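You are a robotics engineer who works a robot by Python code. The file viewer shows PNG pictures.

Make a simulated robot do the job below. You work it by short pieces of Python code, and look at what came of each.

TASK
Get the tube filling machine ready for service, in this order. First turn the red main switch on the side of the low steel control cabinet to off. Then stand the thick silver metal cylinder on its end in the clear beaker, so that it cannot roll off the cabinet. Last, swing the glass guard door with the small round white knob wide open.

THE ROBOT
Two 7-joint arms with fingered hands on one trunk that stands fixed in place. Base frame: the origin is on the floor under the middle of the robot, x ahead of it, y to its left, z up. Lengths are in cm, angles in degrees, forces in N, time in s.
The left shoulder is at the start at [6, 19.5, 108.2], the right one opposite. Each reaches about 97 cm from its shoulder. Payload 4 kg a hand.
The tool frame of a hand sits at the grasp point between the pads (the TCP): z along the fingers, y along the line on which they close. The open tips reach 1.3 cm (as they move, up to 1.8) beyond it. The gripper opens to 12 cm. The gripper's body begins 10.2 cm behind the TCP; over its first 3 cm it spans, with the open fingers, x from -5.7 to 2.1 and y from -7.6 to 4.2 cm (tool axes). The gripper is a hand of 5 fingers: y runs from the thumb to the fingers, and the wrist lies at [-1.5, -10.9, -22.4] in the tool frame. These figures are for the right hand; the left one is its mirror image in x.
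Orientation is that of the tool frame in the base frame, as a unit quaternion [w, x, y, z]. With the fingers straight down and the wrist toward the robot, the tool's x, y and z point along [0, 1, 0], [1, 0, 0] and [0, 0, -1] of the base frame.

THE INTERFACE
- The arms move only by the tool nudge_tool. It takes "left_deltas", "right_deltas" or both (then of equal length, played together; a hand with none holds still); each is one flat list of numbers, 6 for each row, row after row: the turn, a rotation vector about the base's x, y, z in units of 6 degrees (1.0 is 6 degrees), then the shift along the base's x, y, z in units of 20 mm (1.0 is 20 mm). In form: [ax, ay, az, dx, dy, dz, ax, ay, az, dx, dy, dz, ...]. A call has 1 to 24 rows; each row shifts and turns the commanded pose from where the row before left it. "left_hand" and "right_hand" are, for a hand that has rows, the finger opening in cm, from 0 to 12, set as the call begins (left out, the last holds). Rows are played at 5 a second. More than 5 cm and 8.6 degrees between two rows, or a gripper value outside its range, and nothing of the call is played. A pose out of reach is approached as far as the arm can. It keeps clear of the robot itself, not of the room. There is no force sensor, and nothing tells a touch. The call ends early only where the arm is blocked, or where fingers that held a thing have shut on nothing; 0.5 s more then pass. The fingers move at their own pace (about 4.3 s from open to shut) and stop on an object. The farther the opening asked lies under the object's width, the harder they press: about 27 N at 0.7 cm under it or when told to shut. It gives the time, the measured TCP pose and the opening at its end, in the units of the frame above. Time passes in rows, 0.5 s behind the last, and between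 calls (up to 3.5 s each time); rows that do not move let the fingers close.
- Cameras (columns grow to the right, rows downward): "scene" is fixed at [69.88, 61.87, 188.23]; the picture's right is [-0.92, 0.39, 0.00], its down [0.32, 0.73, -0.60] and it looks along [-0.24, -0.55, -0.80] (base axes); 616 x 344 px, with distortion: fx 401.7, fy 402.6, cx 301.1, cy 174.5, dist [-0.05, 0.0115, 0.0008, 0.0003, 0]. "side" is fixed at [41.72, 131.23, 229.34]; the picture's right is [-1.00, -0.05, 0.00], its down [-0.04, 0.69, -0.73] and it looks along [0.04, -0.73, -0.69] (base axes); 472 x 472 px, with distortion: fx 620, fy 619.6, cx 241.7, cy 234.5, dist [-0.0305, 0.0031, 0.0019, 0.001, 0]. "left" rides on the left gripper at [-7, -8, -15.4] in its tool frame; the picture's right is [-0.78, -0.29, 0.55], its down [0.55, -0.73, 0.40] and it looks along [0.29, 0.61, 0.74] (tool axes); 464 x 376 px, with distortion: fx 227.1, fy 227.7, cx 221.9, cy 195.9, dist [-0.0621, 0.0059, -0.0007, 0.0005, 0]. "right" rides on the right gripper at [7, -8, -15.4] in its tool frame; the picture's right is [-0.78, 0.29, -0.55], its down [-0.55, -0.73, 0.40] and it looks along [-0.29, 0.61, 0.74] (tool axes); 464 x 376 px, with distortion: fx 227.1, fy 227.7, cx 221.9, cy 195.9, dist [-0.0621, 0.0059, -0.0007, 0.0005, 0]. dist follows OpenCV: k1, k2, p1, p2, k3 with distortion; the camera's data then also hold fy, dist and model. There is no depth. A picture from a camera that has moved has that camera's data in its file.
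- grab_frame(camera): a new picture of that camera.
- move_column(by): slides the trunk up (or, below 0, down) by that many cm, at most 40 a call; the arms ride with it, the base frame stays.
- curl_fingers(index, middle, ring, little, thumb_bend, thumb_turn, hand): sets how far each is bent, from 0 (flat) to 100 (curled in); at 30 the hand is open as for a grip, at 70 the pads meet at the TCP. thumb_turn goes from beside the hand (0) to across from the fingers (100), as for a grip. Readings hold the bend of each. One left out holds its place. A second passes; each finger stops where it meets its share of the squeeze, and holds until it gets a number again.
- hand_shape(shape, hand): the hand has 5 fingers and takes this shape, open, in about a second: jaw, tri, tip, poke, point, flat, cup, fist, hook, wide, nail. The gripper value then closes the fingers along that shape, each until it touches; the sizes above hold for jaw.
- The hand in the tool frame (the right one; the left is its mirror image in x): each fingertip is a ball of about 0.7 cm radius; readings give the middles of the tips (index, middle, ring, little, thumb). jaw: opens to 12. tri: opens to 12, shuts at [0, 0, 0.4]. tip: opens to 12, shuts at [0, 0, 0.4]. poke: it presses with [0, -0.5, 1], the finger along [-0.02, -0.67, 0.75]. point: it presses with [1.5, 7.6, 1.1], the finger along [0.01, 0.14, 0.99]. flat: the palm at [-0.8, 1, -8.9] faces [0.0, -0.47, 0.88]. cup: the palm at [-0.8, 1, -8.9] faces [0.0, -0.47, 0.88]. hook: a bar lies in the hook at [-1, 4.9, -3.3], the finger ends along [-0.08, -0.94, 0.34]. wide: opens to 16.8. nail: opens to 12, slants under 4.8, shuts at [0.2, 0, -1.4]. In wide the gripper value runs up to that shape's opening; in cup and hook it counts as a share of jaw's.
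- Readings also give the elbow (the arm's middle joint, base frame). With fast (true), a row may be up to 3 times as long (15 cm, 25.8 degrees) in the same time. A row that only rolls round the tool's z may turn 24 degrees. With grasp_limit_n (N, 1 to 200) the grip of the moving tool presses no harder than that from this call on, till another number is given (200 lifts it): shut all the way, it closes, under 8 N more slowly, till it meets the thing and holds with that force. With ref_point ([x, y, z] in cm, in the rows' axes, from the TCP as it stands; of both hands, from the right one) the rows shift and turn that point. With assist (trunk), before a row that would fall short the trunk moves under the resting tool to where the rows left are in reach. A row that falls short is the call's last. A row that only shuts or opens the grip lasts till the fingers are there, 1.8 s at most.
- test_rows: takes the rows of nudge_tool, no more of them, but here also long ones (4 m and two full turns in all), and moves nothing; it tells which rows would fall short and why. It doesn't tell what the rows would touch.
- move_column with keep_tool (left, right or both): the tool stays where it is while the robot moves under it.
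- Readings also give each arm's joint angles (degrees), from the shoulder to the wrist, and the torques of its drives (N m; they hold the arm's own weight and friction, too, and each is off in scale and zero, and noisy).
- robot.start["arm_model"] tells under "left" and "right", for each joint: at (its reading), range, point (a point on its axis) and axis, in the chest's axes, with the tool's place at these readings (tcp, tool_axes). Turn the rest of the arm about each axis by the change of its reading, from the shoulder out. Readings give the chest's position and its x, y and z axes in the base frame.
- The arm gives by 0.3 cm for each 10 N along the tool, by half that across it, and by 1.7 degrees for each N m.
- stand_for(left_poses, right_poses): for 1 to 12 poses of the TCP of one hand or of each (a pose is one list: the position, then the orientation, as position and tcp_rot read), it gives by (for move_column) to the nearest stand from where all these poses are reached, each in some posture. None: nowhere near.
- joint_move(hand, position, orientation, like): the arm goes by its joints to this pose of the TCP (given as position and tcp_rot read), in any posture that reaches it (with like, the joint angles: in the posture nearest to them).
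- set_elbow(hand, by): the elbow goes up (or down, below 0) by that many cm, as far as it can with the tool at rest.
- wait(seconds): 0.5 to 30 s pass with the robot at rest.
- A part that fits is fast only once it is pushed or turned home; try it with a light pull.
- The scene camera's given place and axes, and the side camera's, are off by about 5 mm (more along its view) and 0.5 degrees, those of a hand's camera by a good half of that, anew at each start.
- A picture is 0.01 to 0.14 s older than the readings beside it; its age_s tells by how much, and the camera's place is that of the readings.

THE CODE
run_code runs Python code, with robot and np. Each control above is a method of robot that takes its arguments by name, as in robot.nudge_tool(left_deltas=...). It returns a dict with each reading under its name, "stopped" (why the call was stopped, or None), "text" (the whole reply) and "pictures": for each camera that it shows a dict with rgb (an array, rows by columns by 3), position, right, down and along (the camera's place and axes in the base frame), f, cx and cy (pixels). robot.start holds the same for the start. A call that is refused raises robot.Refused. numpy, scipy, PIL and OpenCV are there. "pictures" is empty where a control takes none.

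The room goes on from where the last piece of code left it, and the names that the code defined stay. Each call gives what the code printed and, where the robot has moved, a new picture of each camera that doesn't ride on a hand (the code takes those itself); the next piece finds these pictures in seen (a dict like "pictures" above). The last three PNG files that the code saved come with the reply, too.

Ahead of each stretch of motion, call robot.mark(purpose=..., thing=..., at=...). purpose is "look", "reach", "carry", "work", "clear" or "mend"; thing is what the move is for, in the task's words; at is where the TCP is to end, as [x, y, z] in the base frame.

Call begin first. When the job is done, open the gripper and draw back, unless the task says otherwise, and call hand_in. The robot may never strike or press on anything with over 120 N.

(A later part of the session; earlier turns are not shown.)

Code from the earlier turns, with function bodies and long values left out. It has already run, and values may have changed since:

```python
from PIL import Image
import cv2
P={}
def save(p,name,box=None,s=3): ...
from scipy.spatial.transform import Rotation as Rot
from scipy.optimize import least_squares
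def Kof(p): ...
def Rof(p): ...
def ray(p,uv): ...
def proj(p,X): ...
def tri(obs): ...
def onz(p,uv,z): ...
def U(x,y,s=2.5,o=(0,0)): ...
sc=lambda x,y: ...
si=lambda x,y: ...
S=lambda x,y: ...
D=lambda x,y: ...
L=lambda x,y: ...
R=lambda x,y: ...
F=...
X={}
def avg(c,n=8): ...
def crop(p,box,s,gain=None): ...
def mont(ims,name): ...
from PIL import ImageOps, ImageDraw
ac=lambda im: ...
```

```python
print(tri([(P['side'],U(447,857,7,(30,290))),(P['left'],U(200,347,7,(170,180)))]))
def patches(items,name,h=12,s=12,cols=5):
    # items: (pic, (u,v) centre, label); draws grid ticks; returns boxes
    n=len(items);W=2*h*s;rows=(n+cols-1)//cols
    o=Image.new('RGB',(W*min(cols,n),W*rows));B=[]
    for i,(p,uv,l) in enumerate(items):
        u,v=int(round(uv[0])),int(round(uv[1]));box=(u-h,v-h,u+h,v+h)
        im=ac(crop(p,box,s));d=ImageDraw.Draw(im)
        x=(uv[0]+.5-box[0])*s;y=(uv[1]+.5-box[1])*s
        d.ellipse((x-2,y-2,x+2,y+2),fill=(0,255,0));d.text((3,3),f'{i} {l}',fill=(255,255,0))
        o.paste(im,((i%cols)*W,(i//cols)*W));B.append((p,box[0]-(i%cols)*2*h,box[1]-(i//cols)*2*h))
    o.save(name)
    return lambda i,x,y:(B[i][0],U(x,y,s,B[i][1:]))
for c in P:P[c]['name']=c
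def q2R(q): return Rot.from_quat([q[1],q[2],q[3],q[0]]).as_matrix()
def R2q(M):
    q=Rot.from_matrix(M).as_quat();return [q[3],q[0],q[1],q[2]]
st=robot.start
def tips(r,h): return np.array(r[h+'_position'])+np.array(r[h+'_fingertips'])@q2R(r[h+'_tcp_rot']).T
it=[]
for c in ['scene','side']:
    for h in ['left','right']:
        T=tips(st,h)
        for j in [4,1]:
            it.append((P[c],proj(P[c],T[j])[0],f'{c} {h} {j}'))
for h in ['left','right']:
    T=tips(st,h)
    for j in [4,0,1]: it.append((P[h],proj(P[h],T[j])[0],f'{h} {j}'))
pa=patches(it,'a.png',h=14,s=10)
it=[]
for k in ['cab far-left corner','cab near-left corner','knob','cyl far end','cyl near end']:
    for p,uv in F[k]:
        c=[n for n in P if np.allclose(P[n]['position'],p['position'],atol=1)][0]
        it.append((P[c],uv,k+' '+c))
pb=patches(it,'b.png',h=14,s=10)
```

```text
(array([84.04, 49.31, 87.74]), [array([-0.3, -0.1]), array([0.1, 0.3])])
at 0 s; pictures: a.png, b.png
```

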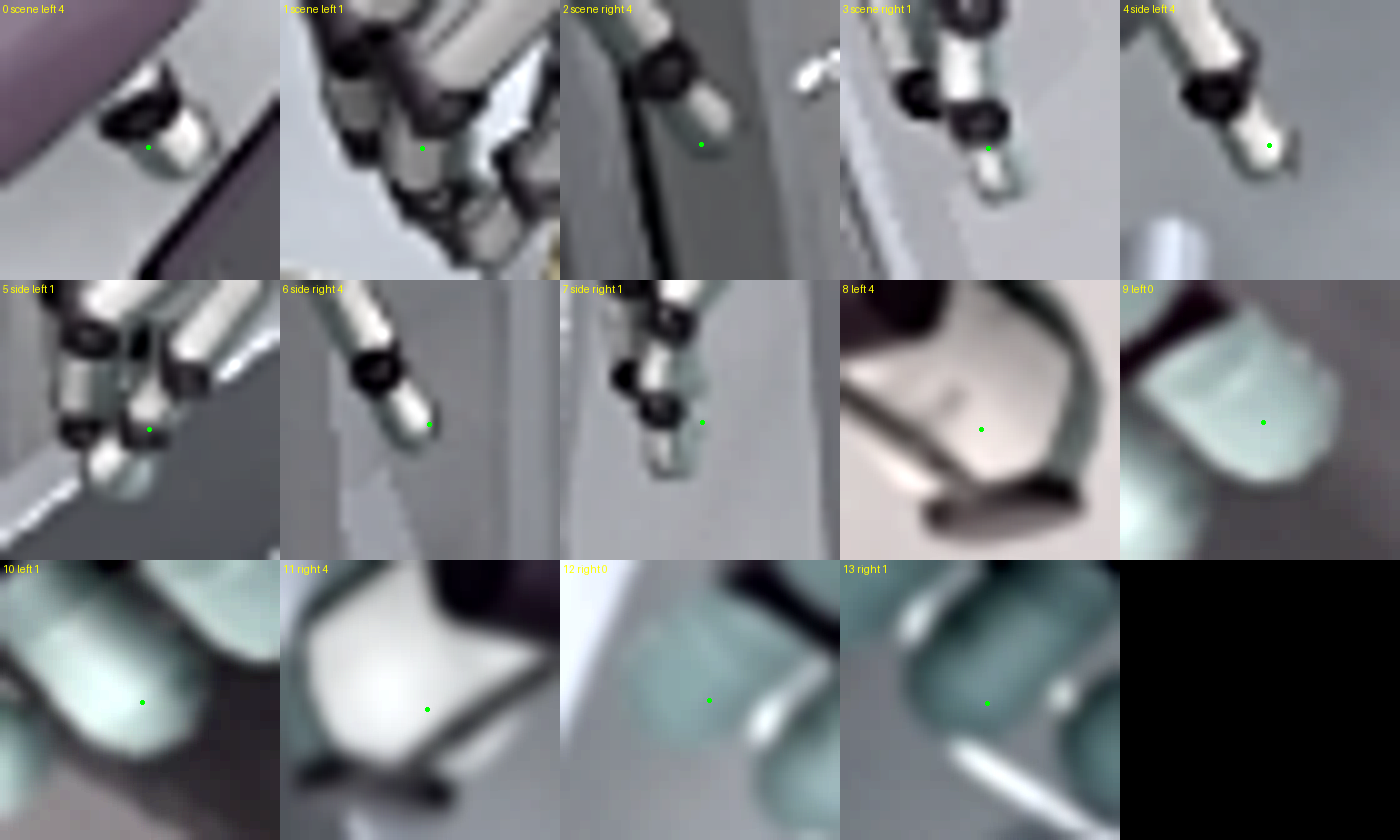

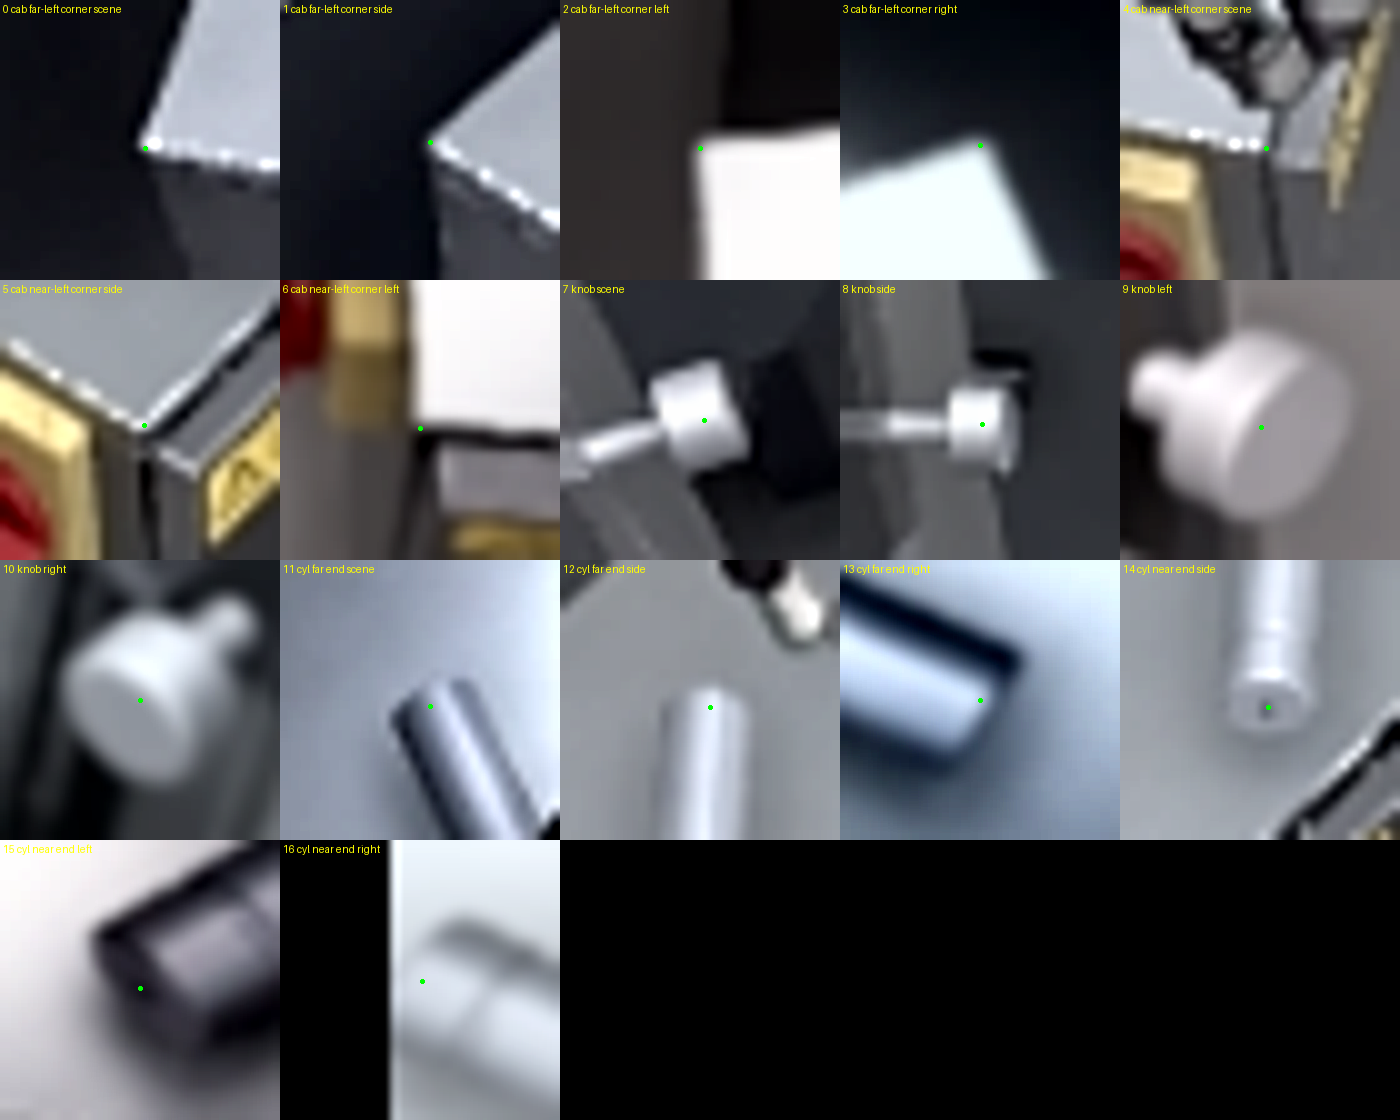

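```python
CAL={c:np.zeros(6) for c in P}
def cor(p,cal=None):
    k=(cal or CAL)[p['name']];Rm=Rof(p);u,_,vt=np.linalg.svd(Rm);Rm=u@vt
    R2=Rot.from_rotvec(np.radians(k[:3])).as_matrix()@Rm
    q=dict(p);q['position']=np.array(p['position'])+Rm.T@k[3:];q['right'],q['down'],q['along']=R2;return q
sw=lambda c,x,y:(P[c],U(x-{'scene':0,'side':560,'left':1120}[c],y,14,{'scene':(234,243),'side':(176,306),'left':(364,210)}[c]))
OB={
'cFL':[pb(0,141,149),pb(1,429,144),pb(2,696,138),pb(3,986,135)],
'cNL':[pb(4,1267,151),pb(5,144,428),pb(6,416,428)],
'cNR':[sc(628,110),si(1012,214)],
'cFR':[sc(343,70),si(722,65)],
'rim':[sc(518,113),si(835,146)],
'knob':[pb(7,700,416),pb(8,982,426),pb(9,1254,426),pb(10,146,696)],
'cylF':[pb(11,430,704),pb(12,706,712),pb(13,985,703)],
'cylN':[pb(14,1266,707),pb(15,145,990),pb(16,422,975)],
'barF':[sw('scene',118,360),sw('side',668,318),sw('left',1262,125)],
'barN':[sw('scene',385,418),sw('side',872,447),sw('left',1266,447)],
'plF':[sw('scene',128,175),sw('side',728,135),sw('left',1430,48)],
'plN':[sw('scene',402,225),sw('side',945,263),sw('left',1445,398)],
'hinge':[(P['side'],U(447,857,7,(30,290))),(P['left'],U(200,347,7,(170,180)))],
'bolt1':[S(116,632),L(802,110),R(564,350)],
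}
TL,TR=tips(st,'left'),tips(st,'right')
KN=[(TL[4],pa(0,178,143)),(TR[4],pa(2,709,127)),(TL[4],pa(4,1263,150)),(TR[4],pa(6,413,423)),
(TL[0],pa(9,1268,412)),(TL[1],pa(10,135,688)),(TR[0],pa(12,693,682)),(TR[1],pa(13,975,678)),(TL[4],pa(8,995,405)),(TR[4],pa(11,395,680))]
def BA(OB,KN,verbose=True,extra=None):
    global CAL
    names=list(OB);cams=list(CAL)
    X0=np.array([tri([(cor(p),uv) for p,uv in OB[k]])[0] for k in names])
    def f(x):
        cal={c:x[6*i:6*i+6] for i,c in enumerate(cams)};Xs=x[24:].reshape(-1,3);r=[]
        cache={}
        def cp(p):
            if id(p) not in cache: cache[id(p)]=cor(p,cal)
            return cache[id(p)]
        for k,Xk in zip(names,Xs):
            for p,uv in OB[k]: r+=list((proj(cp(p),Xk)[0]-uv)/0.5)
        for Xk,(p,uv) in KN: r+=list((proj(cp(p),Xk)[0]-uv)/(0.8 if p['name'] in('scene','side') else 1.2))
        for c in cams:
            s=np.array([.35,.35,.35,.4,.4,.8])*(1 if c in('scene','side') else .55)
            r+=list(cal[c]/s)
        d=dict(zip(names,Xs))
        z=[d[k][2] for k in['cFL','cNL','cNR','cFR']];r+=list((z-np.mean(z))/.1)
        r+=[(d['cylF'][2]-d['cylN'][2])/.1]
        if extra: r+=extra(d)
        return np.array(r)
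    s=least_squares(f,np.r_[np.concatenate([CAL[c] for c in cams]),X0.ravel()],loss='soft_l1',f_scale=2)
    CAL={c:s.x[6*i:6*i+6] for i,c in enumerate(cams)}
    X=dict(zip(names,s.x[24:].reshape(-1,3)))
    if verbose:
        print(CAL)
        for k in names: print(k,X[k],[list(np.round(proj(cor(p),X[k])[0]-uv,1).tolist()) for p,uv in OB[k]])
        print([np.round(proj(cor(p),Xk)[0]-uv,1).tolist() for Xk,(p,uv) in KN])
    return X
X=BA(OB,KN)
a=X['cFL']-X['cNL'];b=X['cNL']-X['cNR'];c=X['cFL']-X['cFR']
for v in(a,b,c):print(np.linalg.norm(v),np.degrees(np.arctan2(v[1],v[0])))
```

```text
{'scene': array([ 0.3 ,  0.15, -0.32,  0.03, -0.1 ,  0.03]), 'side': array([-0.02,  0.01, -0.3 ,  0.19,  0.01,  0.7 ]), 'left': array([ 0.07, -0.29, -0.42, -0.08,  0.05, -0.05]), 'right': array([-0.11,  0.28,  0.16,  0.25,  0.21, -0.02])}
cFL [73.33 -2.47 75.55] [[0.4, -0.2], [-0.3, -0.4], [-0.5, 0.3], [0.3, 0.3]]
cNL [57.64  8.43 75.54] [[0.1, -0.2], [0.1, 0.1], [-0.2, -0.2]]
cNR [ 27.32 -35.12  75.55] [[-0.1, 0.2], [0.2, -0.1]]
cFR [ 42.69 -46.02  75.55] [[-0.1, -0.3], [-0.0, 0.3]]
rim [ 36.88 -29.17  85.26] [[-0.0, 0.1], [0.0, -0.1]]
knob [ 81.96  -3.84 110.16] [[0.6, 0.7], [0.3, 0.4], [-0.0, -0.4], [0.4, -0.2]]
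cylF [ 55.17 -14.33  77.02] [[0.3, 0.5], [-0.4, 0.3], [0.3, 0.4]]
cylN [54.71 -0.62 76.96] [[0.1, -0.3], [0.1, -0.3], [-0.3, -0.2]]
barF [67.    7.06 69.88] [[0.2, 0.2], [-0.1, -0.1], [0.1, -0.1]]
barN [61.92 10.67 69.95] [[0.3, -0.1], [-0.1, 0.1], [0.0, -0.2]]
plF [65.56  4.76 73.78] [[0.0, 0.2], [0.0, -0.1], [0.0, -0.0]]
plN [60.33  8.37 73.92] [[0.3, 0.1], [-0.3, -0.1], [0.1, -0.0]]
hinge [83.87 49.   87.94] [[0.2, 0.1], [-0.1, -0.3]]
bolt1 [126.08 -20.95  77.12] [[-15.7, -1.4], [10.4, 3.5], [-29.1, -0.9]]
[[-1.8, -1.2], [-0.6, 0.4], [0.1, -0.2], [0.5, -0.0], [-0.8, 0.4], [0.4, 0.8], [0.3, 0.2], [-0.2, 1.0], [-0.5, 0.3], [0.1, -0.1]]
19.10290018044801 -34.79525310598423
53.06926195222602 55.15526190196038
53.25197944202934 54.87197128602717
at 0 s; pictures: none, as the robot has not moved
```

```python
del OB['bolt1']
for cand in [[S(116,632),L(802,110),R(511,457)],[S(128,848),L(768,290)],[L(681,206),R(564,350)],[L(802,110),R(564,350)]]:
    print(tri([(cor(p),uv) for p,uv in cand]))
X=BA(OB,KN)
for v in(X['cFL']-X['cNL'],X['cNL']-X['cNR'],X['cFL']-X['cFR']):print(np.linalg.norm(v),np.degrees(np.arctan2(v[1],v[0])))
import inspect
print([m for m in dir(robot) if not m.startswith('_')])
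```

```text
(array([124.12, -25.98,  71.97]), [array([-1.4, -9.5]), array([27.7,  7.9]), array([ -5.6, -27.2])])
(array([137.34,  -6.62,  43.01]), [array([0.5, 0.6]), array([ 0.2, -0.5])])
(array([222.3 , -31.89,  11.04]), [array([ 17.3, -12.8]), array([-14. , -12.3])])
(array([175.18, -40.  ,  46.57]), [array([-0.8, -0.8]), array([-0.4,  0.9])])
{'scene': array([ 0.31,  0.09, -0.05, -0.25, -0.14,  0.33]), 'side': array([-0.02,  0.06, -0.27,  0.26,  0.01,  0.8 ]), 'left': array([ 0.03, -0.18, -0.28, -0.06,  0.09, -0.13]), 'right': array([ 0.09,  0.04,  0.  ,  0.2 ,  0.13, -0.08])}
cFL [73.45 -2.55 75.45] [[-0.1, -0.3], [-0.4, -0.4], [-0.3, 0.4], [-0.0, 0.2]]
cNL [57.72  8.38 75.47] [[-0.1, -0.1], [0.1, 0.2], [-0.0, -0.1]]
cNR [ 27.46 -35.25  75.46] [[-0.1, 0.2], [0.1, -0.1]]
cFR [ 42.85 -46.08  75.46] [[-0.0, -0.4], [-0.1, 0.4]]
rim [ 37.   -29.4   85.04] [[-0.0, 0.0], [0.0, -0.0]]
knob [ 82.12  -3.91 110.1 ] [[0.2, 0.2], [0.1, 0.3], [0.2, -0.1], [0.2, -0.3]]
cylF [ 55.24 -14.39  76.96] [[0.3, 0.3], [-0.3, 0.4], [0.3, 0.3]]
cylN [54.82 -0.68 76.9 ] [[0.0, -0.3], [0.1, -0.3], [-0.3, -0.2]]
barF [67.04  7.11 70.01] [[-0.0, 0.2], [-0.1, -0.2], [0.1, 0.1]]
barN [61.97 10.69 70.06] [[0.1, -0.0], [-0.1, 0.0], [0.0, -0.0]]
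plF [65.62  4.8  73.88] [[-0.2, 0.2], [0.1, -0.2], [0.0, 0.2]]
plN [60.39  8.39 74.01] [[0.1, 0.2], [-0.2, -0.2], [0.1, 0.1]]
hinge [83.86 49.04 88.04] [[0.2, 0.1], [-0.1, -0.3]]
[[-0.9, -0.9], [0.4, -0.3], [0.3, -0.1], [0.8, -0.0], [-0.6, 0.2], [0.7, 0.6], [-0.2, 0.2], [-0.7, 1.0], [-0.9, -0.4], [0.6, -0.3]]
19.159894741892906 -34.78979586824783
53.098920964568315 55.26581566289805
53.21287006788318 54.89128091993484
['Refused', 'start']
at 0 s; pictures: none, as the robot has not moved
```

```python
AM=st['arm_model']
def rv(ax,deg): return Rot.from_rotvec(np.radians(deg)*np.array(ax,float)/np.linalg.norm(ax)).as_matrix()
def rod(k,t):
    K=np.array([[0,-k[2],k[1]],[k[2],0,-k[0]],[-k[1],k[0],0]]);return np.eye(3)+np.sin(t)*K+(1-np.cos(t))*K@K
AMn={h:{k:np.array(v,float) for k,v in AM[h].items()} for h in AM}
for h in AMn: AMn[h]['axis']/=np.linalg.norm(AMn[h]['axis'],axis=1)[:,None]
def fk(h,q,cz,jac=False):
    m=AMn[h];Rm=np.eye(3);t=np.array([0.2,0.05,cz]);pts=[];axs=[]
    for i in range(7):
        p=Rm@m['point'][i]+t;a=Rm@m['axis'][i];pts.append(p);axs.append(a)
        D_=rod(a,np.radians(q[i]-m['at'][i]));Rm=D_@Rm;t=D_@(t-p)+p
    T=Rm@m['tcp']+t;RT=Rm@m['tool_axes'].T
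    if jac: return T,RT,np.array(pts),np.array(axs)
    return T,RT,np.array(pts)
def ik(h,p,Rm,cz,q0,it=80,marg=3):
    q=np.array(q0,float);lo,hi=AMn[h]['range'].T;lo=lo+marg;hi=hi-marg
    for i in range(it):
        T,RT,pts,ax=fk(h,q,cz,True)
        e=np.r_[(p-T)/30,Rot.from_matrix(Rm@RT.T).as_rotvec()]
        if np.linalg.norm(e)<1e-3: return q,True
        J=np.r_[np.cross(ax,T-pts).T/30,ax.T]
        for k in range(2):
            dq=np.degrees(J.T@np.linalg.solve(J@J.T+1e-3*np.eye(6),e))
            bl=((q<=lo+1e-6)&(dq<0))|((q>=hi-1e-6)&(dq>0))
            if not bl.any():break
            J=J*(~bl)
        dq*=min(1,20/max(np.abs(dq).max(),1e-9));q=np.clip(q+dq,lo,hi)
    return q,False
rng=np.random.default_rng(0)
def margin(h,q):
    lo,hi=AMn[h]['range'].T;return np.minimum(q-lo,hi-q).min()
def ikall(h,p,Rm,cz,n=20):
    lo,hi=AMn[h]['range'].T;o=[]
    for i in range(n):
        q,ok=ik(h,p,Rm,cz,rng.uniform(lo,hi)*.8,it=50)
        if ok:o.append(q)
    return sorted(o,key=lambda q:-margin(h,q))
ang=np.radians(55.1);n=np.array([np.cos(ang),np.sin(ang),0]);av=np.array([n[1],-n[0],0]);up=np.array([0,0,1.])
def frame(y,z):
    z=np.array(z,float);z/=np.linalg.norm(z);y=np.array(y,float);y-=z*(y@z);y/=np.linalg.norm(y);return np.c_[np.cross(y,z),y,z]
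SWc=np.array([64.5,8.9,70.2])
def swpose(phi,psi,turn,flip=False):
    z=-n*np.cos(np.radians(phi))+av*np.sin(np.radians(phi))
    Rm=frame(-up if flip else up,z);Rm=Rm@rv([1,0,0],psi)
    p=SWc-0.5*n-(1.0 if not flip else -1)*av
    Q=rv(n,turn);return SWc+Q@(p-SWc),Q@Rm
for cz in [62,72,82]:
  for phi,psi in [(10,0),(10,15),(20,10),(30,10)]:
    for turn in [0,90]:
        p,Rm=swpose(phi,psi,turn);s=ikall('left',p,Rm,cz,8)
        print(cz,phi,psi,turn,len(s),(s[0].round(0),round(margin('left',s[0])),fk('left',s[0],cz)[2][[3,5]].round(0).tolist()) if s else '')
```

```text
62 10 0 0 4 (array([ 29.,  96., 121.,  44.,  -7.,  95., -62.]), 20, [[38.0, 32.0, 55.0], [74.0, 29.0, 59.0]])
62 10 0 90 4 (array([39., 63., 82., 64., -5., 69., 11.]), 46, [[33.0, 41.0, 71.0], [68.0, 33.0, 74.0]])
62 10 15 0 3 (array([ 23.,  76.,  78.,  29.,  23., 107., -73.]), 8, [[39.0, 31.0, 66.0], [75.0, 31.0, 65.0]])
62 10 15 90 5 (array([ 23.,  71.,  88.,  36., -15.,  96.,  14.]), 19, [[38.0, 32.0, 70.0], [74.0, 31.0, 74.0]])
62 20 10 0 7 (array([  31.,   64.,   41.,   67., -125.,  -95.,   69.]), 20, [[35.0, 38.0, 69.0], [71.0, 32.0, 63.0]])
62 20 10 90 5 (array([20., 56., 56., 42.,  8., 89.,  2.]), 26, [[36.0, 33.0, 76.0], [72.0, 31.0, 78.0]])
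62 30 10 0 1 (array([  33.,   53.,   33.,   82., -114.,  -90.,   56.]), 25, [[33.0, 39.0, 75.0], [67.0, 33.0, 63.0]])
62 30 10 90 5 (array([17., 53., 53., 43.,  3., 88., -0.]), 27, [[35.0, 32.0, 78.0], [71.0, 30.0, 82.0]])
72 10 0 0 4 (array([ 28., 107., 134.,  41., -22., 104., -63.]), 11, [[38.0, 30.0, 60.0], [74.0, 29.0, 59.0]])
72 10 0 90 5 (array([43., 71., 80., 68., -9., 66.,  5.]), 47, [[33.0, 42.0, 76.0], [68.0, 33.0, 74.0]])
72 10 15 0 4 (array([  27.,   83.,   49.,   42., -146., -108.,   78.]), 7, [[39.0, 33.0, 69.0], [75.0, 31.0, 65.0]])
72 10 15 90 2 (array([20., 68., 49., 36., 16., 95., -5.]), 20, [[39.0, 31.0, 79.0], [74.0, 31.0, 74.0]])
72 20 10 0 3 (array([  37.,   78.,   49.,   63., -140.,  -94.,   67.]), 21, [[36.0, 39.0, 71.0], [71.0, 32.0, 63.0]])
72 20 10 90 5 (array([  12.,   54.,    1.,   62., -132.,  -87.,  141.]), 28, [[36.0, 32.0, 86.0], [72.0, 31.0, 78.0]])
72 30 10 0 2 (array([  28.,   63.,   31.,   58.,   65.,   97., -111.]), 18, [[36.0, 37.0, 80.0], [67.0, 33.0, 63.0]])
72 30 10 90 4 (array([24., 57., 53., 55.,  2., 79., -8.]), 36, [[35.0, 35.0, 85.0], [71.0, 30.0, 82.0]])
82 10 0 0 0 
82 10 0 90 5 (array([ 44.,  78.,  76.,  67., -10.,  66.,  -3.]), 40, [[34.0, 42.0, 81.0], [68.0, 33.0, 74.0]])
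82 10 15 0 0 
82 10 15 90 3 (array([ 13.,  75.,  20.,  28.,  38., 100., -18.]), 15, [[40.0, 28.0, 85.0], [74.0, 31.0, 74.0]])
82 20 10 0 5 (array([ 32.,  88.,  64.,  37.,  27., 103., -97.]), 12, [[38.0, 34.0, 76.0], [71.0, 32.0, 63.0]])
82 20 10 90 4 (array([ 27.,  68.,  51.,  51.,   6.,  79., -15.]), 36, [[37.0, 35.0, 88.0], [72.0, 31.0, 78.0]])
82 30 10 0 3 (array([ 48.,  97.,  91.,  60.,   1.,  82., -92.]), 21, [[32.0, 40.0, 70.0], [67.0, 33.0, 63.0]])
82 30 10 90 3 (array([ -3.,  61., -18.,  48.,  58.,  89., -36.]), 26, [[39.0, 24.0, 95.0], [71.0, 30.0, 82.0]])
at 0 s; pictures: none, as the robot has not moved
```

```python
def T3(obs): return tri([(cor(p),uv) for p,uv in obs])
S4=lambda x,y:(P['scene'],U(x,y,4));D3=lambda x,y:(P['side'],U(x,y,3))
print('panel top corner',T3([S4(706,966),D3(426,863),L(990,357),R(296,538)]))
print('panel bottom',T3([S4(826,1192),D3(470,1132)]))
print('panel top far',T3([S4(920,538),R(440,900)]))
print('door bottom corner',T3([S4(855,1282),(P['side'],U(872,810,7,(30,290)))]))
print('knob stem base',T3([pb(7,585,452),pb(8,888,426),pb(9,1155,378),pb(10,232,620)]))
print('handle',T3([S4(945,22),D(686,240)]))
def overlay(p,box,s,lines,pts=[]):
    im=crop(p,box,s);d=ImageDraw.Draw(im);c=cor(p)
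    for Ln in lines:
        uv=(proj(c,Ln)+.5-np.array(box[:2]))*s
        d.line([tuple(x) for x in uv],fill=(0,255,0),width=1)
    for q in pts:
        x,y=(proj(c,q)[0]+.5-np.array(box[:2]))*s;d.ellipse((x-2,y-2,x+2,y+2),fill=(0,255,255))
    return im
def boxl(c,ex,ey,ez):
    Ls=[]
    for s in(-1,1):
        Ls.append([c+s*ez+i*ex+j*ey for i,j in[(-1,-1),(1,-1),(1,1),(-1,1),(-1,-1)]])
    for i,j in[(-1,-1),(1,-1),(1,1),(-1,1)]:Ls.append([c+i*ex+j*ey-ez,c+i*ex+j*ey+ez])
    return Ls
def circ(c,e1,e2,r): return [c+r*(e1*np.cos(t)+e2*np.sin(t)) for t in np.linspace(0,2*np.pi,40)]
def swmodel(c0,turn=0,th=1.1,dd=1.0,db=2.75):
    # c0: centre of the plate's front
    Q=rv(n,turn)
    return boxl(c0-0.7*n,3.25*av,3.25*up,0.7*n)+[circ(c0+dd*n,av,up,2.6)]+boxl(c0+(dd+db)/2*n,3.1*Q@av,th/2*Q@up,(db-dd)/2*n)
ims=[]
for z in (70.7,70.0):
    c0=np.array([63.0,6.6,z]);M=swmodel(c0)
    mont([overlay(P['scene'],(234,243,274,283),14,M),overlay(P['side'],(176,306,216,346),14,M),overlay(P['left'],(364,210,404,250),14,M)],f'a{z}.png')
```

```text
panel top corner (array([ 84.58, -13.22,  65.86]), [array([-0.4, -0.4]), array([-0.3,  0.5]), array([ 0.7, -0.2]), array([-0.6, -0. ])])
panel bottom (array([ 84.92, -13.5 ,  10.27]), [array([ 0.1, -0.1]), array([-0.1,  0. ])])
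panel top far (array([ 53.23, -51.52,  66.94]), [array([ 0.5, -0. ]), array([ 0.4, -0.6])])
door bottom corner (array([85.51, -5.75,  1.14]), [array([-0.,  0.]), array([ 0., -0.])])
knob stem base (array([ 84.87,  -3.97, 110.07]), [array([0.2, 0.2]), array([ 0.2, -0. ]), array([-0.3,  0. ]), array([ 0.6, -0.1])])
handle (array([ 39.94, -66.46, 112.28]), [array([0. , 0.1]), array([ 0. , -0.1])])
at 0 s; pictures: a70.7.png, a70.0.png
```

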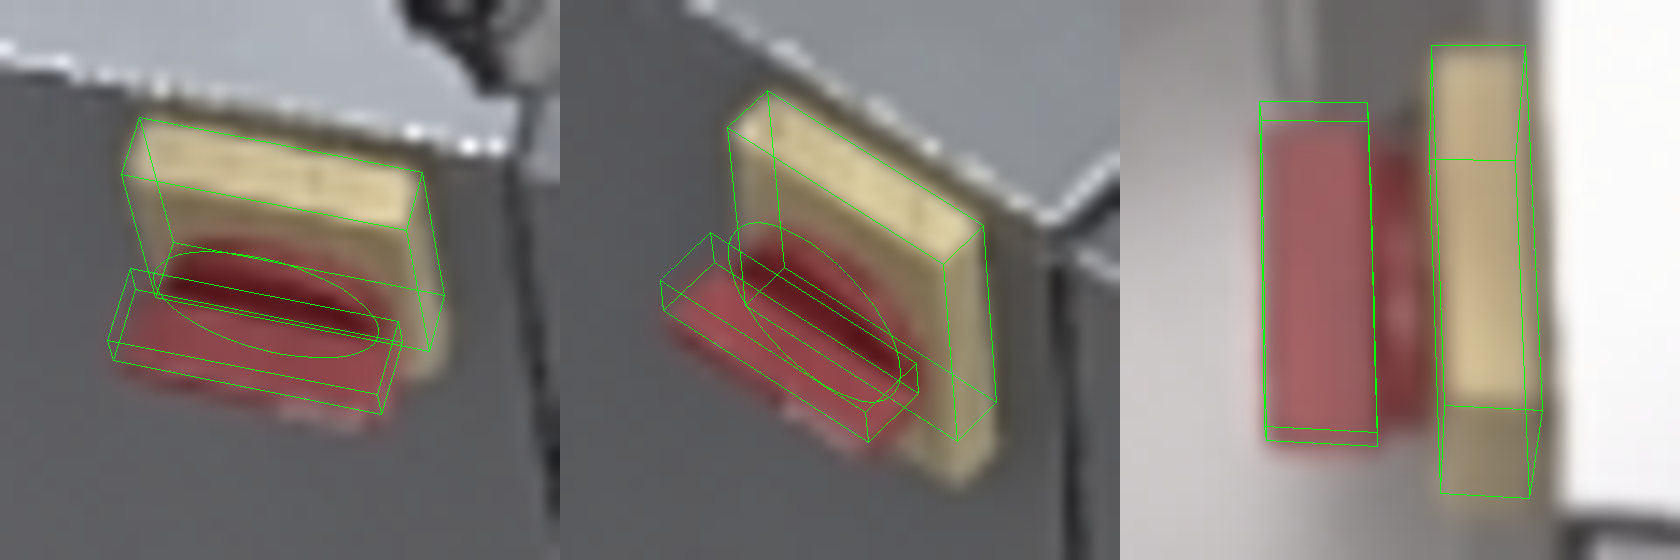

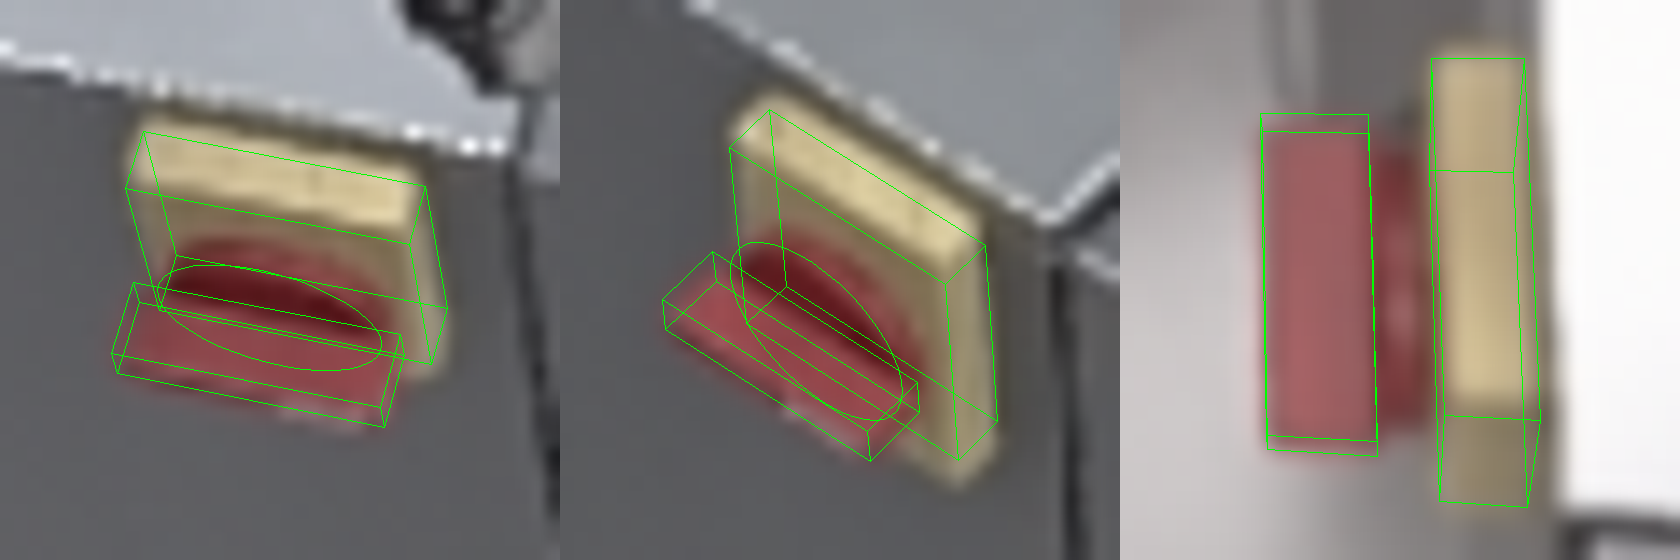

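```python
def onplane(p,uv,p0,nn):
    o,d=ray(cor(p),uv);return o+d*((np.array(p0)-o)@nn)/(d@nn)
ex=np.array([1.,0,0]);ey=np.array([0,1.,0])
for o in [S4(720,1140),S4(778,1370),(P['side'],U(485,890,7,(30,290))),(P['left'],U(430,295,7,(170,180))),(P['left'],U(650,150,7,(170,180)))]:
    print('door lower edge',onplane(*o,[85.1,0,0],ex))
from scipy.spatial.transform import Slerp
def interp(p0,R0,p1,R1,N=None,ms=4.0,ma=7.5,ease=False):
    d=np.linalg.norm(p1-p0);w=Rot.from_matrix(R1@R0.T).as_rotvec();a=np.degrees(np.linalg.norm(w))
    if N is None:N=max(1,int(np.ceil(max(d/ms,a/ma))))
    wts=np.ones(N)
    if ease: wts=np.r_[.5,wts[1:],.5] if N>1 else np.array([.5,.5])
    ts=np.cumsum(wts)/wts.sum()
    return [(p0+(p1-p0)*t,Rot.from_rotvec(w*t).as_matrix()@R0) for t in ts]
def follow(h,q,path,cz,centre=0.3):
    lo,hi=AMn[h]['range'].T;out=[]
    for p,Rm in path:
        for k in range(3):
            u=(q-(lo+hi)/2)/((hi-lo)/2)
            q,ok=ik(h,p,Rm,cz,q-centre*20*u**5)
        out.append((q,ok))
    return out
def summ(h,o,cz): return (sum(not k for q,k in o),round(min(margin(h,q) for q,k in o)),o[-1][0].round(0).tolist(),fk(h,o[-1][0],cz)[2][[3,5]].round(0).tolist())
def pose(r,h): return np.array(r[h+'_position'],float),q2R(r[h+'_tcp_rot'])
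SWc=np.array([64.5,8.9,69.7])
for cz in [69,74,79]:
    p0,R0=pose(st,'left');p0=p0+up*(cz-108.3)
    for phi,psi in [(15,5),(20,5),(20,12)]:
        p1,R1=swpose(phi,psi,0)
        path=interp(p0,R0,p1-5*R1[:,2],R1)+[(p1,R1)]
        o=follow('left',np.array(st['left_joint angles']),path,cz)
        o2=follow('left',o[-1][0],[swpose(phi,psi,t) for t in range(10,91,10)],cz)
        print(cz,phi,psi,summ('left',o,cz),summ('left',o2,cz))
    p0,R0=pose(st,'right');p0=p0+up*(cz-108.3)
    for th in (0,20,45):
        R1=rv(ex,-th)@R0;p1=np.array([54.9,-2.5,77.3])
        o=follow('right',np.array(st['right_joint angles']),interp(p0,R0,p1,R1),cz)
        R2=rv(ex,90)@R1;p2=np.array([55,-15.8,88]);o2=follow('right',o[-1][0],interp(p1,R1,p2,R2),cz)
        for yaw in (0,-45):
            R3=rv(up,yaw)@R2
            o3=follow('right',o2[-1][0],interp(p2,R2,np.array([37,-29.4,100]),R3)+[(np.array([37,-29.4,z]),R3) for z in (96,92,88)],cz)
            print('  R',th,yaw,summ('right',o,cz)[:2],summ('right',o2,cz),summ('right',o3,cz))
```

```text
door lower edge [85.1   9.01 79.16]
door lower edge [85.1  26.23 80.31]
door lower edge [85.1  44.64 78.18]
door lower edge [85.1  41.72 79.46]
door lower edge [85.1  29.61 79.46]
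69 15 5 (0, 3, [31.0, 82.0, 74.0, 40.0, 30.0, 101.0, -85.0], [[38.0, 35.0, 67.0], [73.0, 30.0, 61.0]]) (0, 21, [26.0, 56.0, 46.0, 54.0, 21.0, 79.0, -9.0], [[35.0, 36.0, 82.0], [70.0, 32.0, 75.0]])
69 20 5 (0, 3, [25.0, 70.0, 35.0, 44.0, 64.0, 106.0, -99.0], [[38.0, 34.0, 74.0], [71.0, 31.0, 61.0]]) (0, 15, [13.0, 51.0, 18.0, 51.0, 39.0, 84.0, -18.0], [[35.0, 31.0, 86.0], [70.0, 32.0, 77.0]])
69 20 12 (0, 3, [23.0, 66.0, 31.0, 44.0, 63.0, 106.0, -99.0], [[38.0, 34.0, 76.0], [71.0, 32.0, 64.0]]) (0, 14, [9.0, 57.0, 17.0, 39.0, 37.0, 94.0, -14.0], [[37.0, 29.0, 83.0], [73.0, 31.0, 78.0]])
  R 0 0 (0, 38) (0, 36, [-6.0, 5.0, -22.0, 101.0, 81.0, 66.0, -22.0], [[13.0, -32.0, 101.0], [44.0, -38.0, 87.0]]) (0, 32, [-5.0, -17.0, -41.0, 110.0, 63.0, 83.0, -18.0], [[-1.0, -34.0, 100.0], [26.0, -52.0, 87.0]])
  R 0 -45 (0, 38) (0, 36, [-6.0, 5.0, -22.0, 101.0, 81.0, 66.0, -22.0], [[13.0, -32.0, 101.0], [44.0, -38.0, 87.0]]) (0, 8, [5.0, -53.0, -18.0, 139.0, 65.0, 25.0, -9.0], [[-20.0, -27.0, 92.0], [14.0, -38.0, 86.0]])
  R 20 0 (0, 42) (0, 39, [-14.0, 0.0, -21.0, 96.0, 56.0, 55.0, -11.0], [[10.0, -32.0, 102.0], [44.0, -37.0, 94.0]]) (0, 36, [-12.0, -25.0, -33.0, 107.0, 42.0, 72.0, -9.0], [[-5.0, -35.0, 99.0], [26.0, -51.0, 94.0]])
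  R 20 -45 (0, 42) (0, 39, [-14.0, 0.0, -21.0, 96.0, 56.0, 55.0, -11.0], [[10.0, -32.0, 102.0], [44.0, -37.0, 94.0]]) (0, 12, [12.0, -52.0, -0.0, 135.0, 28.0, 27.0, 28.0], [[-19.0, -23.0, 94.0], [14.0, -37.0, 94.0]])
  R 45 0 (0, 32) (0, 37, [-23.0, -3.0, -14.0, 94.0, 18.0, 49.0, 10.0], [[8.0, -32.0, 102.0], [44.0, -33.0, 103.0]]) (0, 36, [-19.0, -31.0, -21.0, 107.0, 12.0, 65.0, 5.0], [[-8.0, -36.0, 97.0], [26.0, -46.0, 103.0]])
  R 45 -45 (0, 32) (0, 37, [-23.0, -3.0, -14.0, 94.0, 18.0, 49.0, 10.0], [[8.0, -32.0, 102.0], [44.0, -33.0, 103.0]]) (0, 16, [3.0, -47.0, 8.0, 131.0, -18.0, 41.0, 63.0], [[-17.0, -27.0, 95.0], [17.0, -34.0, 103.0]])
74 15 5 (0, 3, [35.0, 100.0, 109.0, 44.0, -6.0, 99.0, -75.0], [[37.0, 34.0, 64.0], [73.0, 30.0, 61.0]]) (0, 21, [35.0, 66.0, 67.0, 60.0, -0.0, 73.0, -4.0], [[35.0, 39.0, 81.0], [70.0, 32.0, 75.0]])
74 20 5 (0, 3, [29.0, 77.0, 45.0, 42.0, 53.0, 105.0, -99.0], [[38.0, 35.0, 74.0], [71.0, 31.0, 61.0]]) (0, 17, [17.0, 54.0, 24.0, 54.0, 34.0, 80.0, -21.0], [[36.0, 33.0, 88.0], [70.0, 32.0, 77.0]])
74 20 12 (0, 3, [26.0, 72.0, 38.0, 42.0, 54.0, 105.0, -100.0], [[38.0, 34.0, 77.0], [71.0, 32.0, 64.0]]) (0, 15, [12.0, 60.0, 21.0, 42.0, 33.0, 90.0, -18.0], [[38.0, 30.0, 86.0], [73.0, 31.0, 78.0]])
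  R 0 0 (0, 31) (0, 29, [3.0, 9.0, -17.0, 104.0, 84.0, 68.0, -31.0], [[15.0, -33.0, 106.0], [44.0, -38.0, 87.0]]) (0, 26, [7.0, -9.0, -37.0, 114.0, 68.0, 89.0, -29.0], [[3.0, -33.0, 106.0], [26.0, -52.0, 87.0]])
  R 0 -45 (0, 31) (0, 29, [3.0, 9.0, -17.0, 104.0, 84.0, 68.0, -31.0], [[15.0, -33.0, 106.0], [44.0, -38.0, 87.0]]) (0, 3, [9.0, -47.0, -27.0, 144.0, 79.0, 33.0, -32.0], [[-18.0, -27.0, 99.0], [14.0, -38.0, 87.0]])
  R 20 0 (0, 36) (0, 32, [-9.0, 3.0, -20.0, 101.0, 62.0, 55.0, -21.0], [[11.0, -32.0, 107.0], [44.0, -37.0, 94.0]]) (0, 36, [-7.0, -21.0, -36.0, 111.0, 46.0, 73.0, -20.0], [[-3.0, -34.0, 105.0], [26.0, -51.0, 94.0]])
  R 20 -45 (0, 36) (0, 32, [-9.0, 3.0, -20.0, 101.0, 62.0, 55.0, -21.0], [[11.0, -32.0, 107.0], [44.0, -37.0, 94.0]]) (0, 7, [13.0, -51.0, -5.0, 140.0, 38.0, 24.0, 12.0], [[-18.0, -23.0, 99.0], [14.0, -37.0, 94.0]])
  R 45 0 (0, 36) (0, 35, [-21.0, -2.0, -16.0, 100.0, 23.0, 44.0, 2.0], [[9.0, -32.0, 107.0], [44.0, -33.0, 103.0]]) (0, 34, [-17.0, -31.0, -24.0, 113.0, 14.0, 60.0, -2.0], [[-8.0, -36.0, 102.0], [26.0, -46.0, 103.0]])
  R 45 -45 (0, 36) (0, 35, [-21.0, -2.0, -16.0, 100.0, 23.0, 44.0, 2.0], [[9.0, -32.0, 107.0], [44.0, -33.0, 103.0]]) (0, 9, [9.0, -49.0, 8.0, 138.0, -12.0, 33.0, 56.0], [[-18.0, -24.0, 100.0], [17.0, -34.0, 103.0]])
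79 15 5 (1, 3, [32.0, 108.0, 123.0, 40.0, -21.0, 104.0, -73.0], [[37.0, 31.0, 66.0], [73.0, 30.0, 61.0]]) (0, 13, [38.0, 73.0, 72.0, 61.0, -8.0, 72.0, -4.0], [[35.0, 40.0, 81.0], [70.0, 32.0, 75.0]])
79 20 5 (0, 3, [34.0, 88.0, 67.0, 39.0, 29.0, 102.0, -95.0], [[37.0, 35.0, 73.0], [71.0, 31.0, 61.0]]) (0, 20, [25.0, 60.0, 39.0, 57.0, 21.0, 75.0, -20.0], [[36.0, 35.0, 89.0], [70.0, 32.0, 77.0]])
79 20 12 (0, 3, [30.0, 81.0, 52.0, 39.0, 39.0, 103.0, -99.0], [[38.0, 35.0, 77.0], [71.0, 32.0, 64.0]]) (0, 17, [17.0, 64.0, 30.0, 44.0, 24.0, 87.0, -19.0], [[38.0, 31.0, 88.0], [73.0, 31.0, 78.0]])
  R 0 0 (0, 25) (0, 22, [19.0, 13.0, -2.0, 107.0, 85.0, 67.0, -39.0], [[17.0, -35.0, 109.0], [44.0, -38.0, 87.0]]) (0, 22, [30.0, -1.0, -20.0, 116.0, 70.0, 93.0, -40.0], [[8.0, -34.0, 111.0], [26.0, -52.0, 87.0]])
  R 0 -45 (0, 25) (0, 22, [19.0, 13.0, -2.0, 107.0, 85.0, 67.0, -39.0], [[17.0, -35.0, 109.0], [44.0, -38.0, 87.0]]) (2, 3, [34.0, -29.0, -23.0, 144.0, 90.0, 59.0, -48.0], [[-7.0, -24.0, 112.0], [14.0, -39.0, 87.0]])
  R 20 0 (0, 30) (0, 25, [1.0, 6.0, -13.0, 104.0, 67.0, 55.0, -31.0], [[13.0, -32.0, 111.0], [44.0, -37.0, 94.0]]) (0, 32, [6.0, -13.0, -32.0, 115.0, 54.0, 76.0, -34.0], [[1.0, -33.0, 111.0], [26.0, -51.0, 94.0]])
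  R 20 -45 (0, 30) (0, 25, [1.0, 6.0, -13.0, 104.0, 67.0, 55.0, -31.0], [[13.0, -32.0, 111.0], [44.0, -37.0, 94.0]]) (0, 3, [14.0, -48.0, -13.0, 144.0, 53.0, 24.0, -10.0], [[-17.0, -24.0, 106.0], [14.0, -37.0, 94.0]])
  R 45 0 (0, 36) (0, 28, [-17.0, -0.0, -15.0, 105.0, 30.0, 39.0, -7.0], [[10.0, -31.0, 112.0], [44.0, -33.0, 103.0]]) (0, 28, [-13.0, -29.0, -26.0, 119.0, 19.0, 56.0, -12.0], [[-8.0, -35.0, 108.0], [26.0, -46.0, 103.0]])
  R 45 -45 (0, 36) (0, 28, [-17.0, -0.0, -15.0, 105.0, 30.0, 39.0, -7.0], [[10.0, -31.0, 112.0], [44.0, -33.0, 103.0]]) (0, 3, [16.0, -48.0, 9.0, 144.0, -2.0, 26.0, 45.0], [[-17.0, -22.0, 106.0], [17.0, -34.0, 103.0]])
at 0 s; pictures: none, as the robot has not moved
```

```python
def rows(p0,R0,path):
    o=[]
    for p,Rm in path:
        o+=list(np.degrees(Rot.from_matrix(Rm@R0.T).as_rotvec())/6)+list((p-p0)/2);p0,R0=p,Rm
    return [float(round(x,5)) for x in o]
p1,R1=swpose(15,5,0)
robot.mark(purpose='reach',thing='red main switch',at=[round(float(x),1) for x in p1])
r=robot.move_column(by=-38);print(r['text'])
cz=r['chest position'][2]
p0,R0=pose(r,'left')
for back,ph in [(8,15),(10,25)]:
    pp,Rp=swpose(ph,5,0)
    path=interp(p0,R0,pp-back*Rp[:,2],Rp,ease=True)
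    o=follow('left',np.array(r['left_joint angles']),path,cz)
    for (q,ok),(p,Rm) in zip(o,path):print(ok,q.round(0),p,fk('left',q,cz)[2][5])
    print(robot.test_rows(left_deltas=rows(p0,R0,path))['text'])
```

```text
time: 5.1
left_position: [55.44, 25.82, 84.73]
left_tcp_rot: [0.0, 0.707, 0.707, -0.001]
left_gripper_width: 11.97
left_shape: jaw
left_bend: [30.0, 30.0, 30.0, 30.0, 30.0, 97.0]
left_fingertips: [[-0.58, 6.71, 0.47], [1.07, 6.63, 0.52], [2.8, 6.84, 0.06], [4.3, 6.91, -1.83], [-0.06, -6.67, 0.15]]
left_joint angles: [-11.2, -2.1, 4.6, 100.4, -32.3, 52.6, 22.3]
left_joint torques: [-3.58, -9.81, 3.52, -10.14, -1.15, -1.0, 0.18]
left_elbow: [8.26, 30.81, 103.46]
right_position: [61.19, -22.56, 90.74]
right_tcp_rot: [-0.001, 0.707, 0.707, -0.001]
right_gripper_width: 11.97
right_shape: jaw
right_bend: [30.0, 30.0, 30.0, 30.0, 30.0, 97.0]
right_fingertips: [[0.62, 6.74, 0.5], [-1.09, 6.62, 0.51], [-2.77, 6.85, 0.0], [-4.24, 6.88, -1.8], [0.02, -6.72, 0.18]]
right_joint angles: [-21.7, 10.1, -1.7, 78.7, -31.1, 62.9, 20.7]
right_joint torques: [-3.35, -13.76, 3.98, -5.83, -1.08, -0.69, 0.1]
right_elbow: [15.34, -28.02, 103.34]
trunk travel left (down, up): [-12.4, 46.6]
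chest position: [0.08, -0.08, 70.27]
chest axes: [[1.0, 0.0, -0.0015], [0.0, 1.0, -0.0001], [0.0015, 0.0001, 1.0]]
True [-11.  -3.   4. 101. -28.  49.  18.] [55.74 25.56 84.33] [ 44.39  28.41 106.33]
True [-10.  -3.   1. 102. -19.  44.   8.] [56.33 25.05 83.54] [ 44.17  30.54 104.58]
True [ -9.  -3.  -2. 101.  -6.  40.  -6.] [56.92 24.53 82.74] [ 44.23  32.64 102.59]
True [ -9.  -2.  -5.  99.   9.  39. -21.] [57.51 24.02 81.94] [ 44.57  34.68 100.37]
True [ -7.   1.  -8.  97.  25.  42. -38.] [58.11 23.5  81.15] [45.21 36.61 97.96]
True [ -4.   4. -11.  94.  40.  46. -53.] [58.7  22.99 80.35] [46.14 38.39 95.38]
True [ -1.   7. -12.  92.  51.  53. -65.] [59.29 22.47 79.55] [47.35 39.98 92.66]
True [  3.  11. -12.  89.  60.  60. -74.] [59.88 21.96 78.76] [48.84 41.36 89.82]
True [  7.  16. -11.  86.  67.  68. -81.] [60.48 21.45 77.96] [50.59 42.5  86.9 ]
True [ 11.  21. -10.  83.  72.  75. -86.] [61.07 20.93 77.17] [52.58 43.36 83.93]
True [ 14.  26.  -8.  79.  75.  82. -89.] [61.66 20.42 76.37] [54.79 43.93 80.95]
True [ 17.  32.  -5.  74.  77.  88. -92.] [62.25 19.9  75.57] [57.2  44.19 77.99]
True [ 20.  38.  -1.  68.  79.  93. -93.] [62.85 19.39 74.78] [59.77 44.13 75.08]
True [ 22.  45.   3.  62.  79.  99. -93.] [63.44 18.87 73.98] [62.48 43.74 72.26]
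True [ 23.  51.   7.  54.  79. 103. -93.] [64.03 18.36 73.18] [65.3  42.98 69.58]
True [ 24.  59.  13.  44.  78. 108. -90.] [64.62 17.84 72.39] [68.18 41.92 67.04]
True [ 25.  69.  24.  32.  72. 112. -85.] [65.22 17.33 71.59] [71.09 40.53 64.68]
True [ 27.  87.  97.  18.   8. 112. -71.] [65.81 16.81 70.8 ] [73.98 38.84 62.52]
False [ 26.  98. 144.  26. -33. 112. -62.] [66.11 16.56 70.4 ] [74.64 37.84 61.56]
every row is in reach
left fingertips at the last pose, as now bent (base frame): [[65.1, 15.8, 76.9], [66.7, 15.2, 76.9], [68.5, 15.1, 77.1], [70.5, 16.3, 77.3], [66.2, 16.9, 63.6]]
True [-11.  -3.   4. 102. -29.  49.  18.] [55.72 25.62 84.31] [ 44.28  28.42 106.27]
True [-10.  -4.   1. 103. -19.  42.   8.] [56.29 25.21 83.48] [ 43.84  30.58 104.38]
True [-10.  -4.  -2. 102.  -7.  38.  -5.] [56.86 24.8  82.65] [ 43.68  32.72 102.25]
True [-10.  -3.  -6. 101.   9.  37. -22.] [57.43 24.39 81.82] [43.81 34.81 99.89]
True [ -9.  -1. -11.  99.  27.  39. -40.] [58.   23.98 80.98] [44.24 36.79 97.34]
True [ -6.   2. -14.  96.  43.  44. -57.] [58.57 23.57 80.15] [44.98 38.64 94.61]
True [ -3.   6. -16.  94.  55.  51. -70.] [59.14 23.16 79.32] [46.01 40.32 91.74]
True [  1.  10. -17.  92.  65.  59. -80.] [59.7  22.76 78.48] [47.34 41.79 88.75]
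True [  5.  15. -16.  90.  72.  68. -87.] [60.27 22.35 77.65] [48.94 43.03 85.7 ]
True [  9.  20. -15.  86.  77.  76. -92.] [60.84 21.94 76.82] [50.81 44.   82.6 ]
True [ 13.  25. -13.  83.  80.  83. -96.] [61.41 21.53 75.99] [52.92 44.7  79.51]
True [ 16.  31. -10.  78.  83.  89. -99.] [61.98 21.12 75.15] [55.25 45.09 76.44]
True [  19.   37.   -6.   72.   84.   95. -100.] [62.55 20.71 74.32] [57.77 45.17 73.44]
True [  22.   43.   -2.   66.   85.  100. -101.] [63.12 20.31 73.49] [60.46 44.9  70.55]
True [  24.   50.    3.   58.   84.  105. -100.] [63.68 19.9  72.65] [63.26 44.33 67.8 ]
True [ 26.  57.   9.  49.  83. 109. -98.] [64.25 19.49 71.82] [66.16 43.44 65.21]
True [ 29.  67.  23.  38.  75. 111. -94.] [64.82 19.08 70.99] [69.1  42.22 62.81]
True [ 30.  73.  37.  31.  65. 112. -90.] [65.11 18.88 70.57] [70.58 41.51 61.7 ]
every row is in reach
left fingertips at the last pose, as now bent (base frame): [[64.3, 17.9, 77.2], [66.0, 17.6, 77.2], [67.7, 17.8, 77.4], [69.5, 19.3, 77.6], [65.2, 19.2, 63.9]]
at 5 s; pictures: scene, side
```

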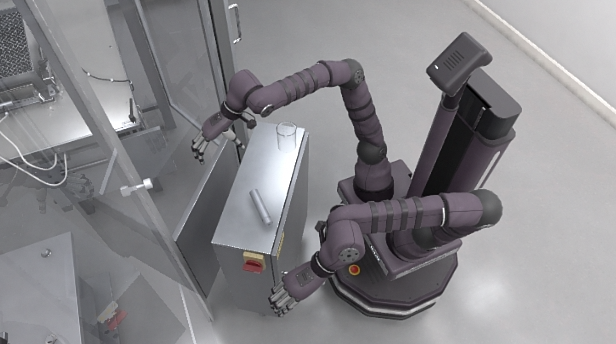

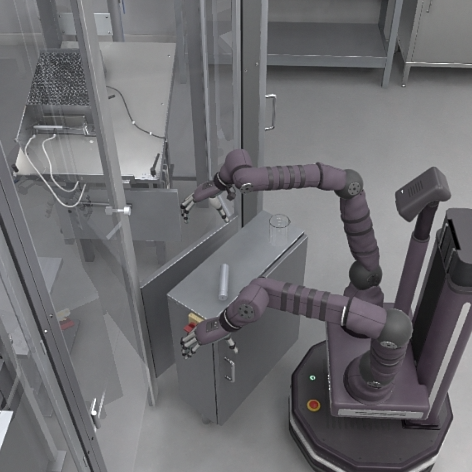

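```python
def snap(cs=('scene','side','left','right'),k=6):
    o={}
    for c in cs:
        o[c]=avg(c,k if c in('left','right') else 2);o[c]['name']=c
    return o
P1=snap();r1=r
save(P1['left'],'a.png',s=2.5);save(P1['right'],'b.png',s=2.5);save(P1['scene'],'c.png',box=(170,90,350,330),s=5)
```

```text
at 5 s; pictures: a.png, b.png, c.png
```

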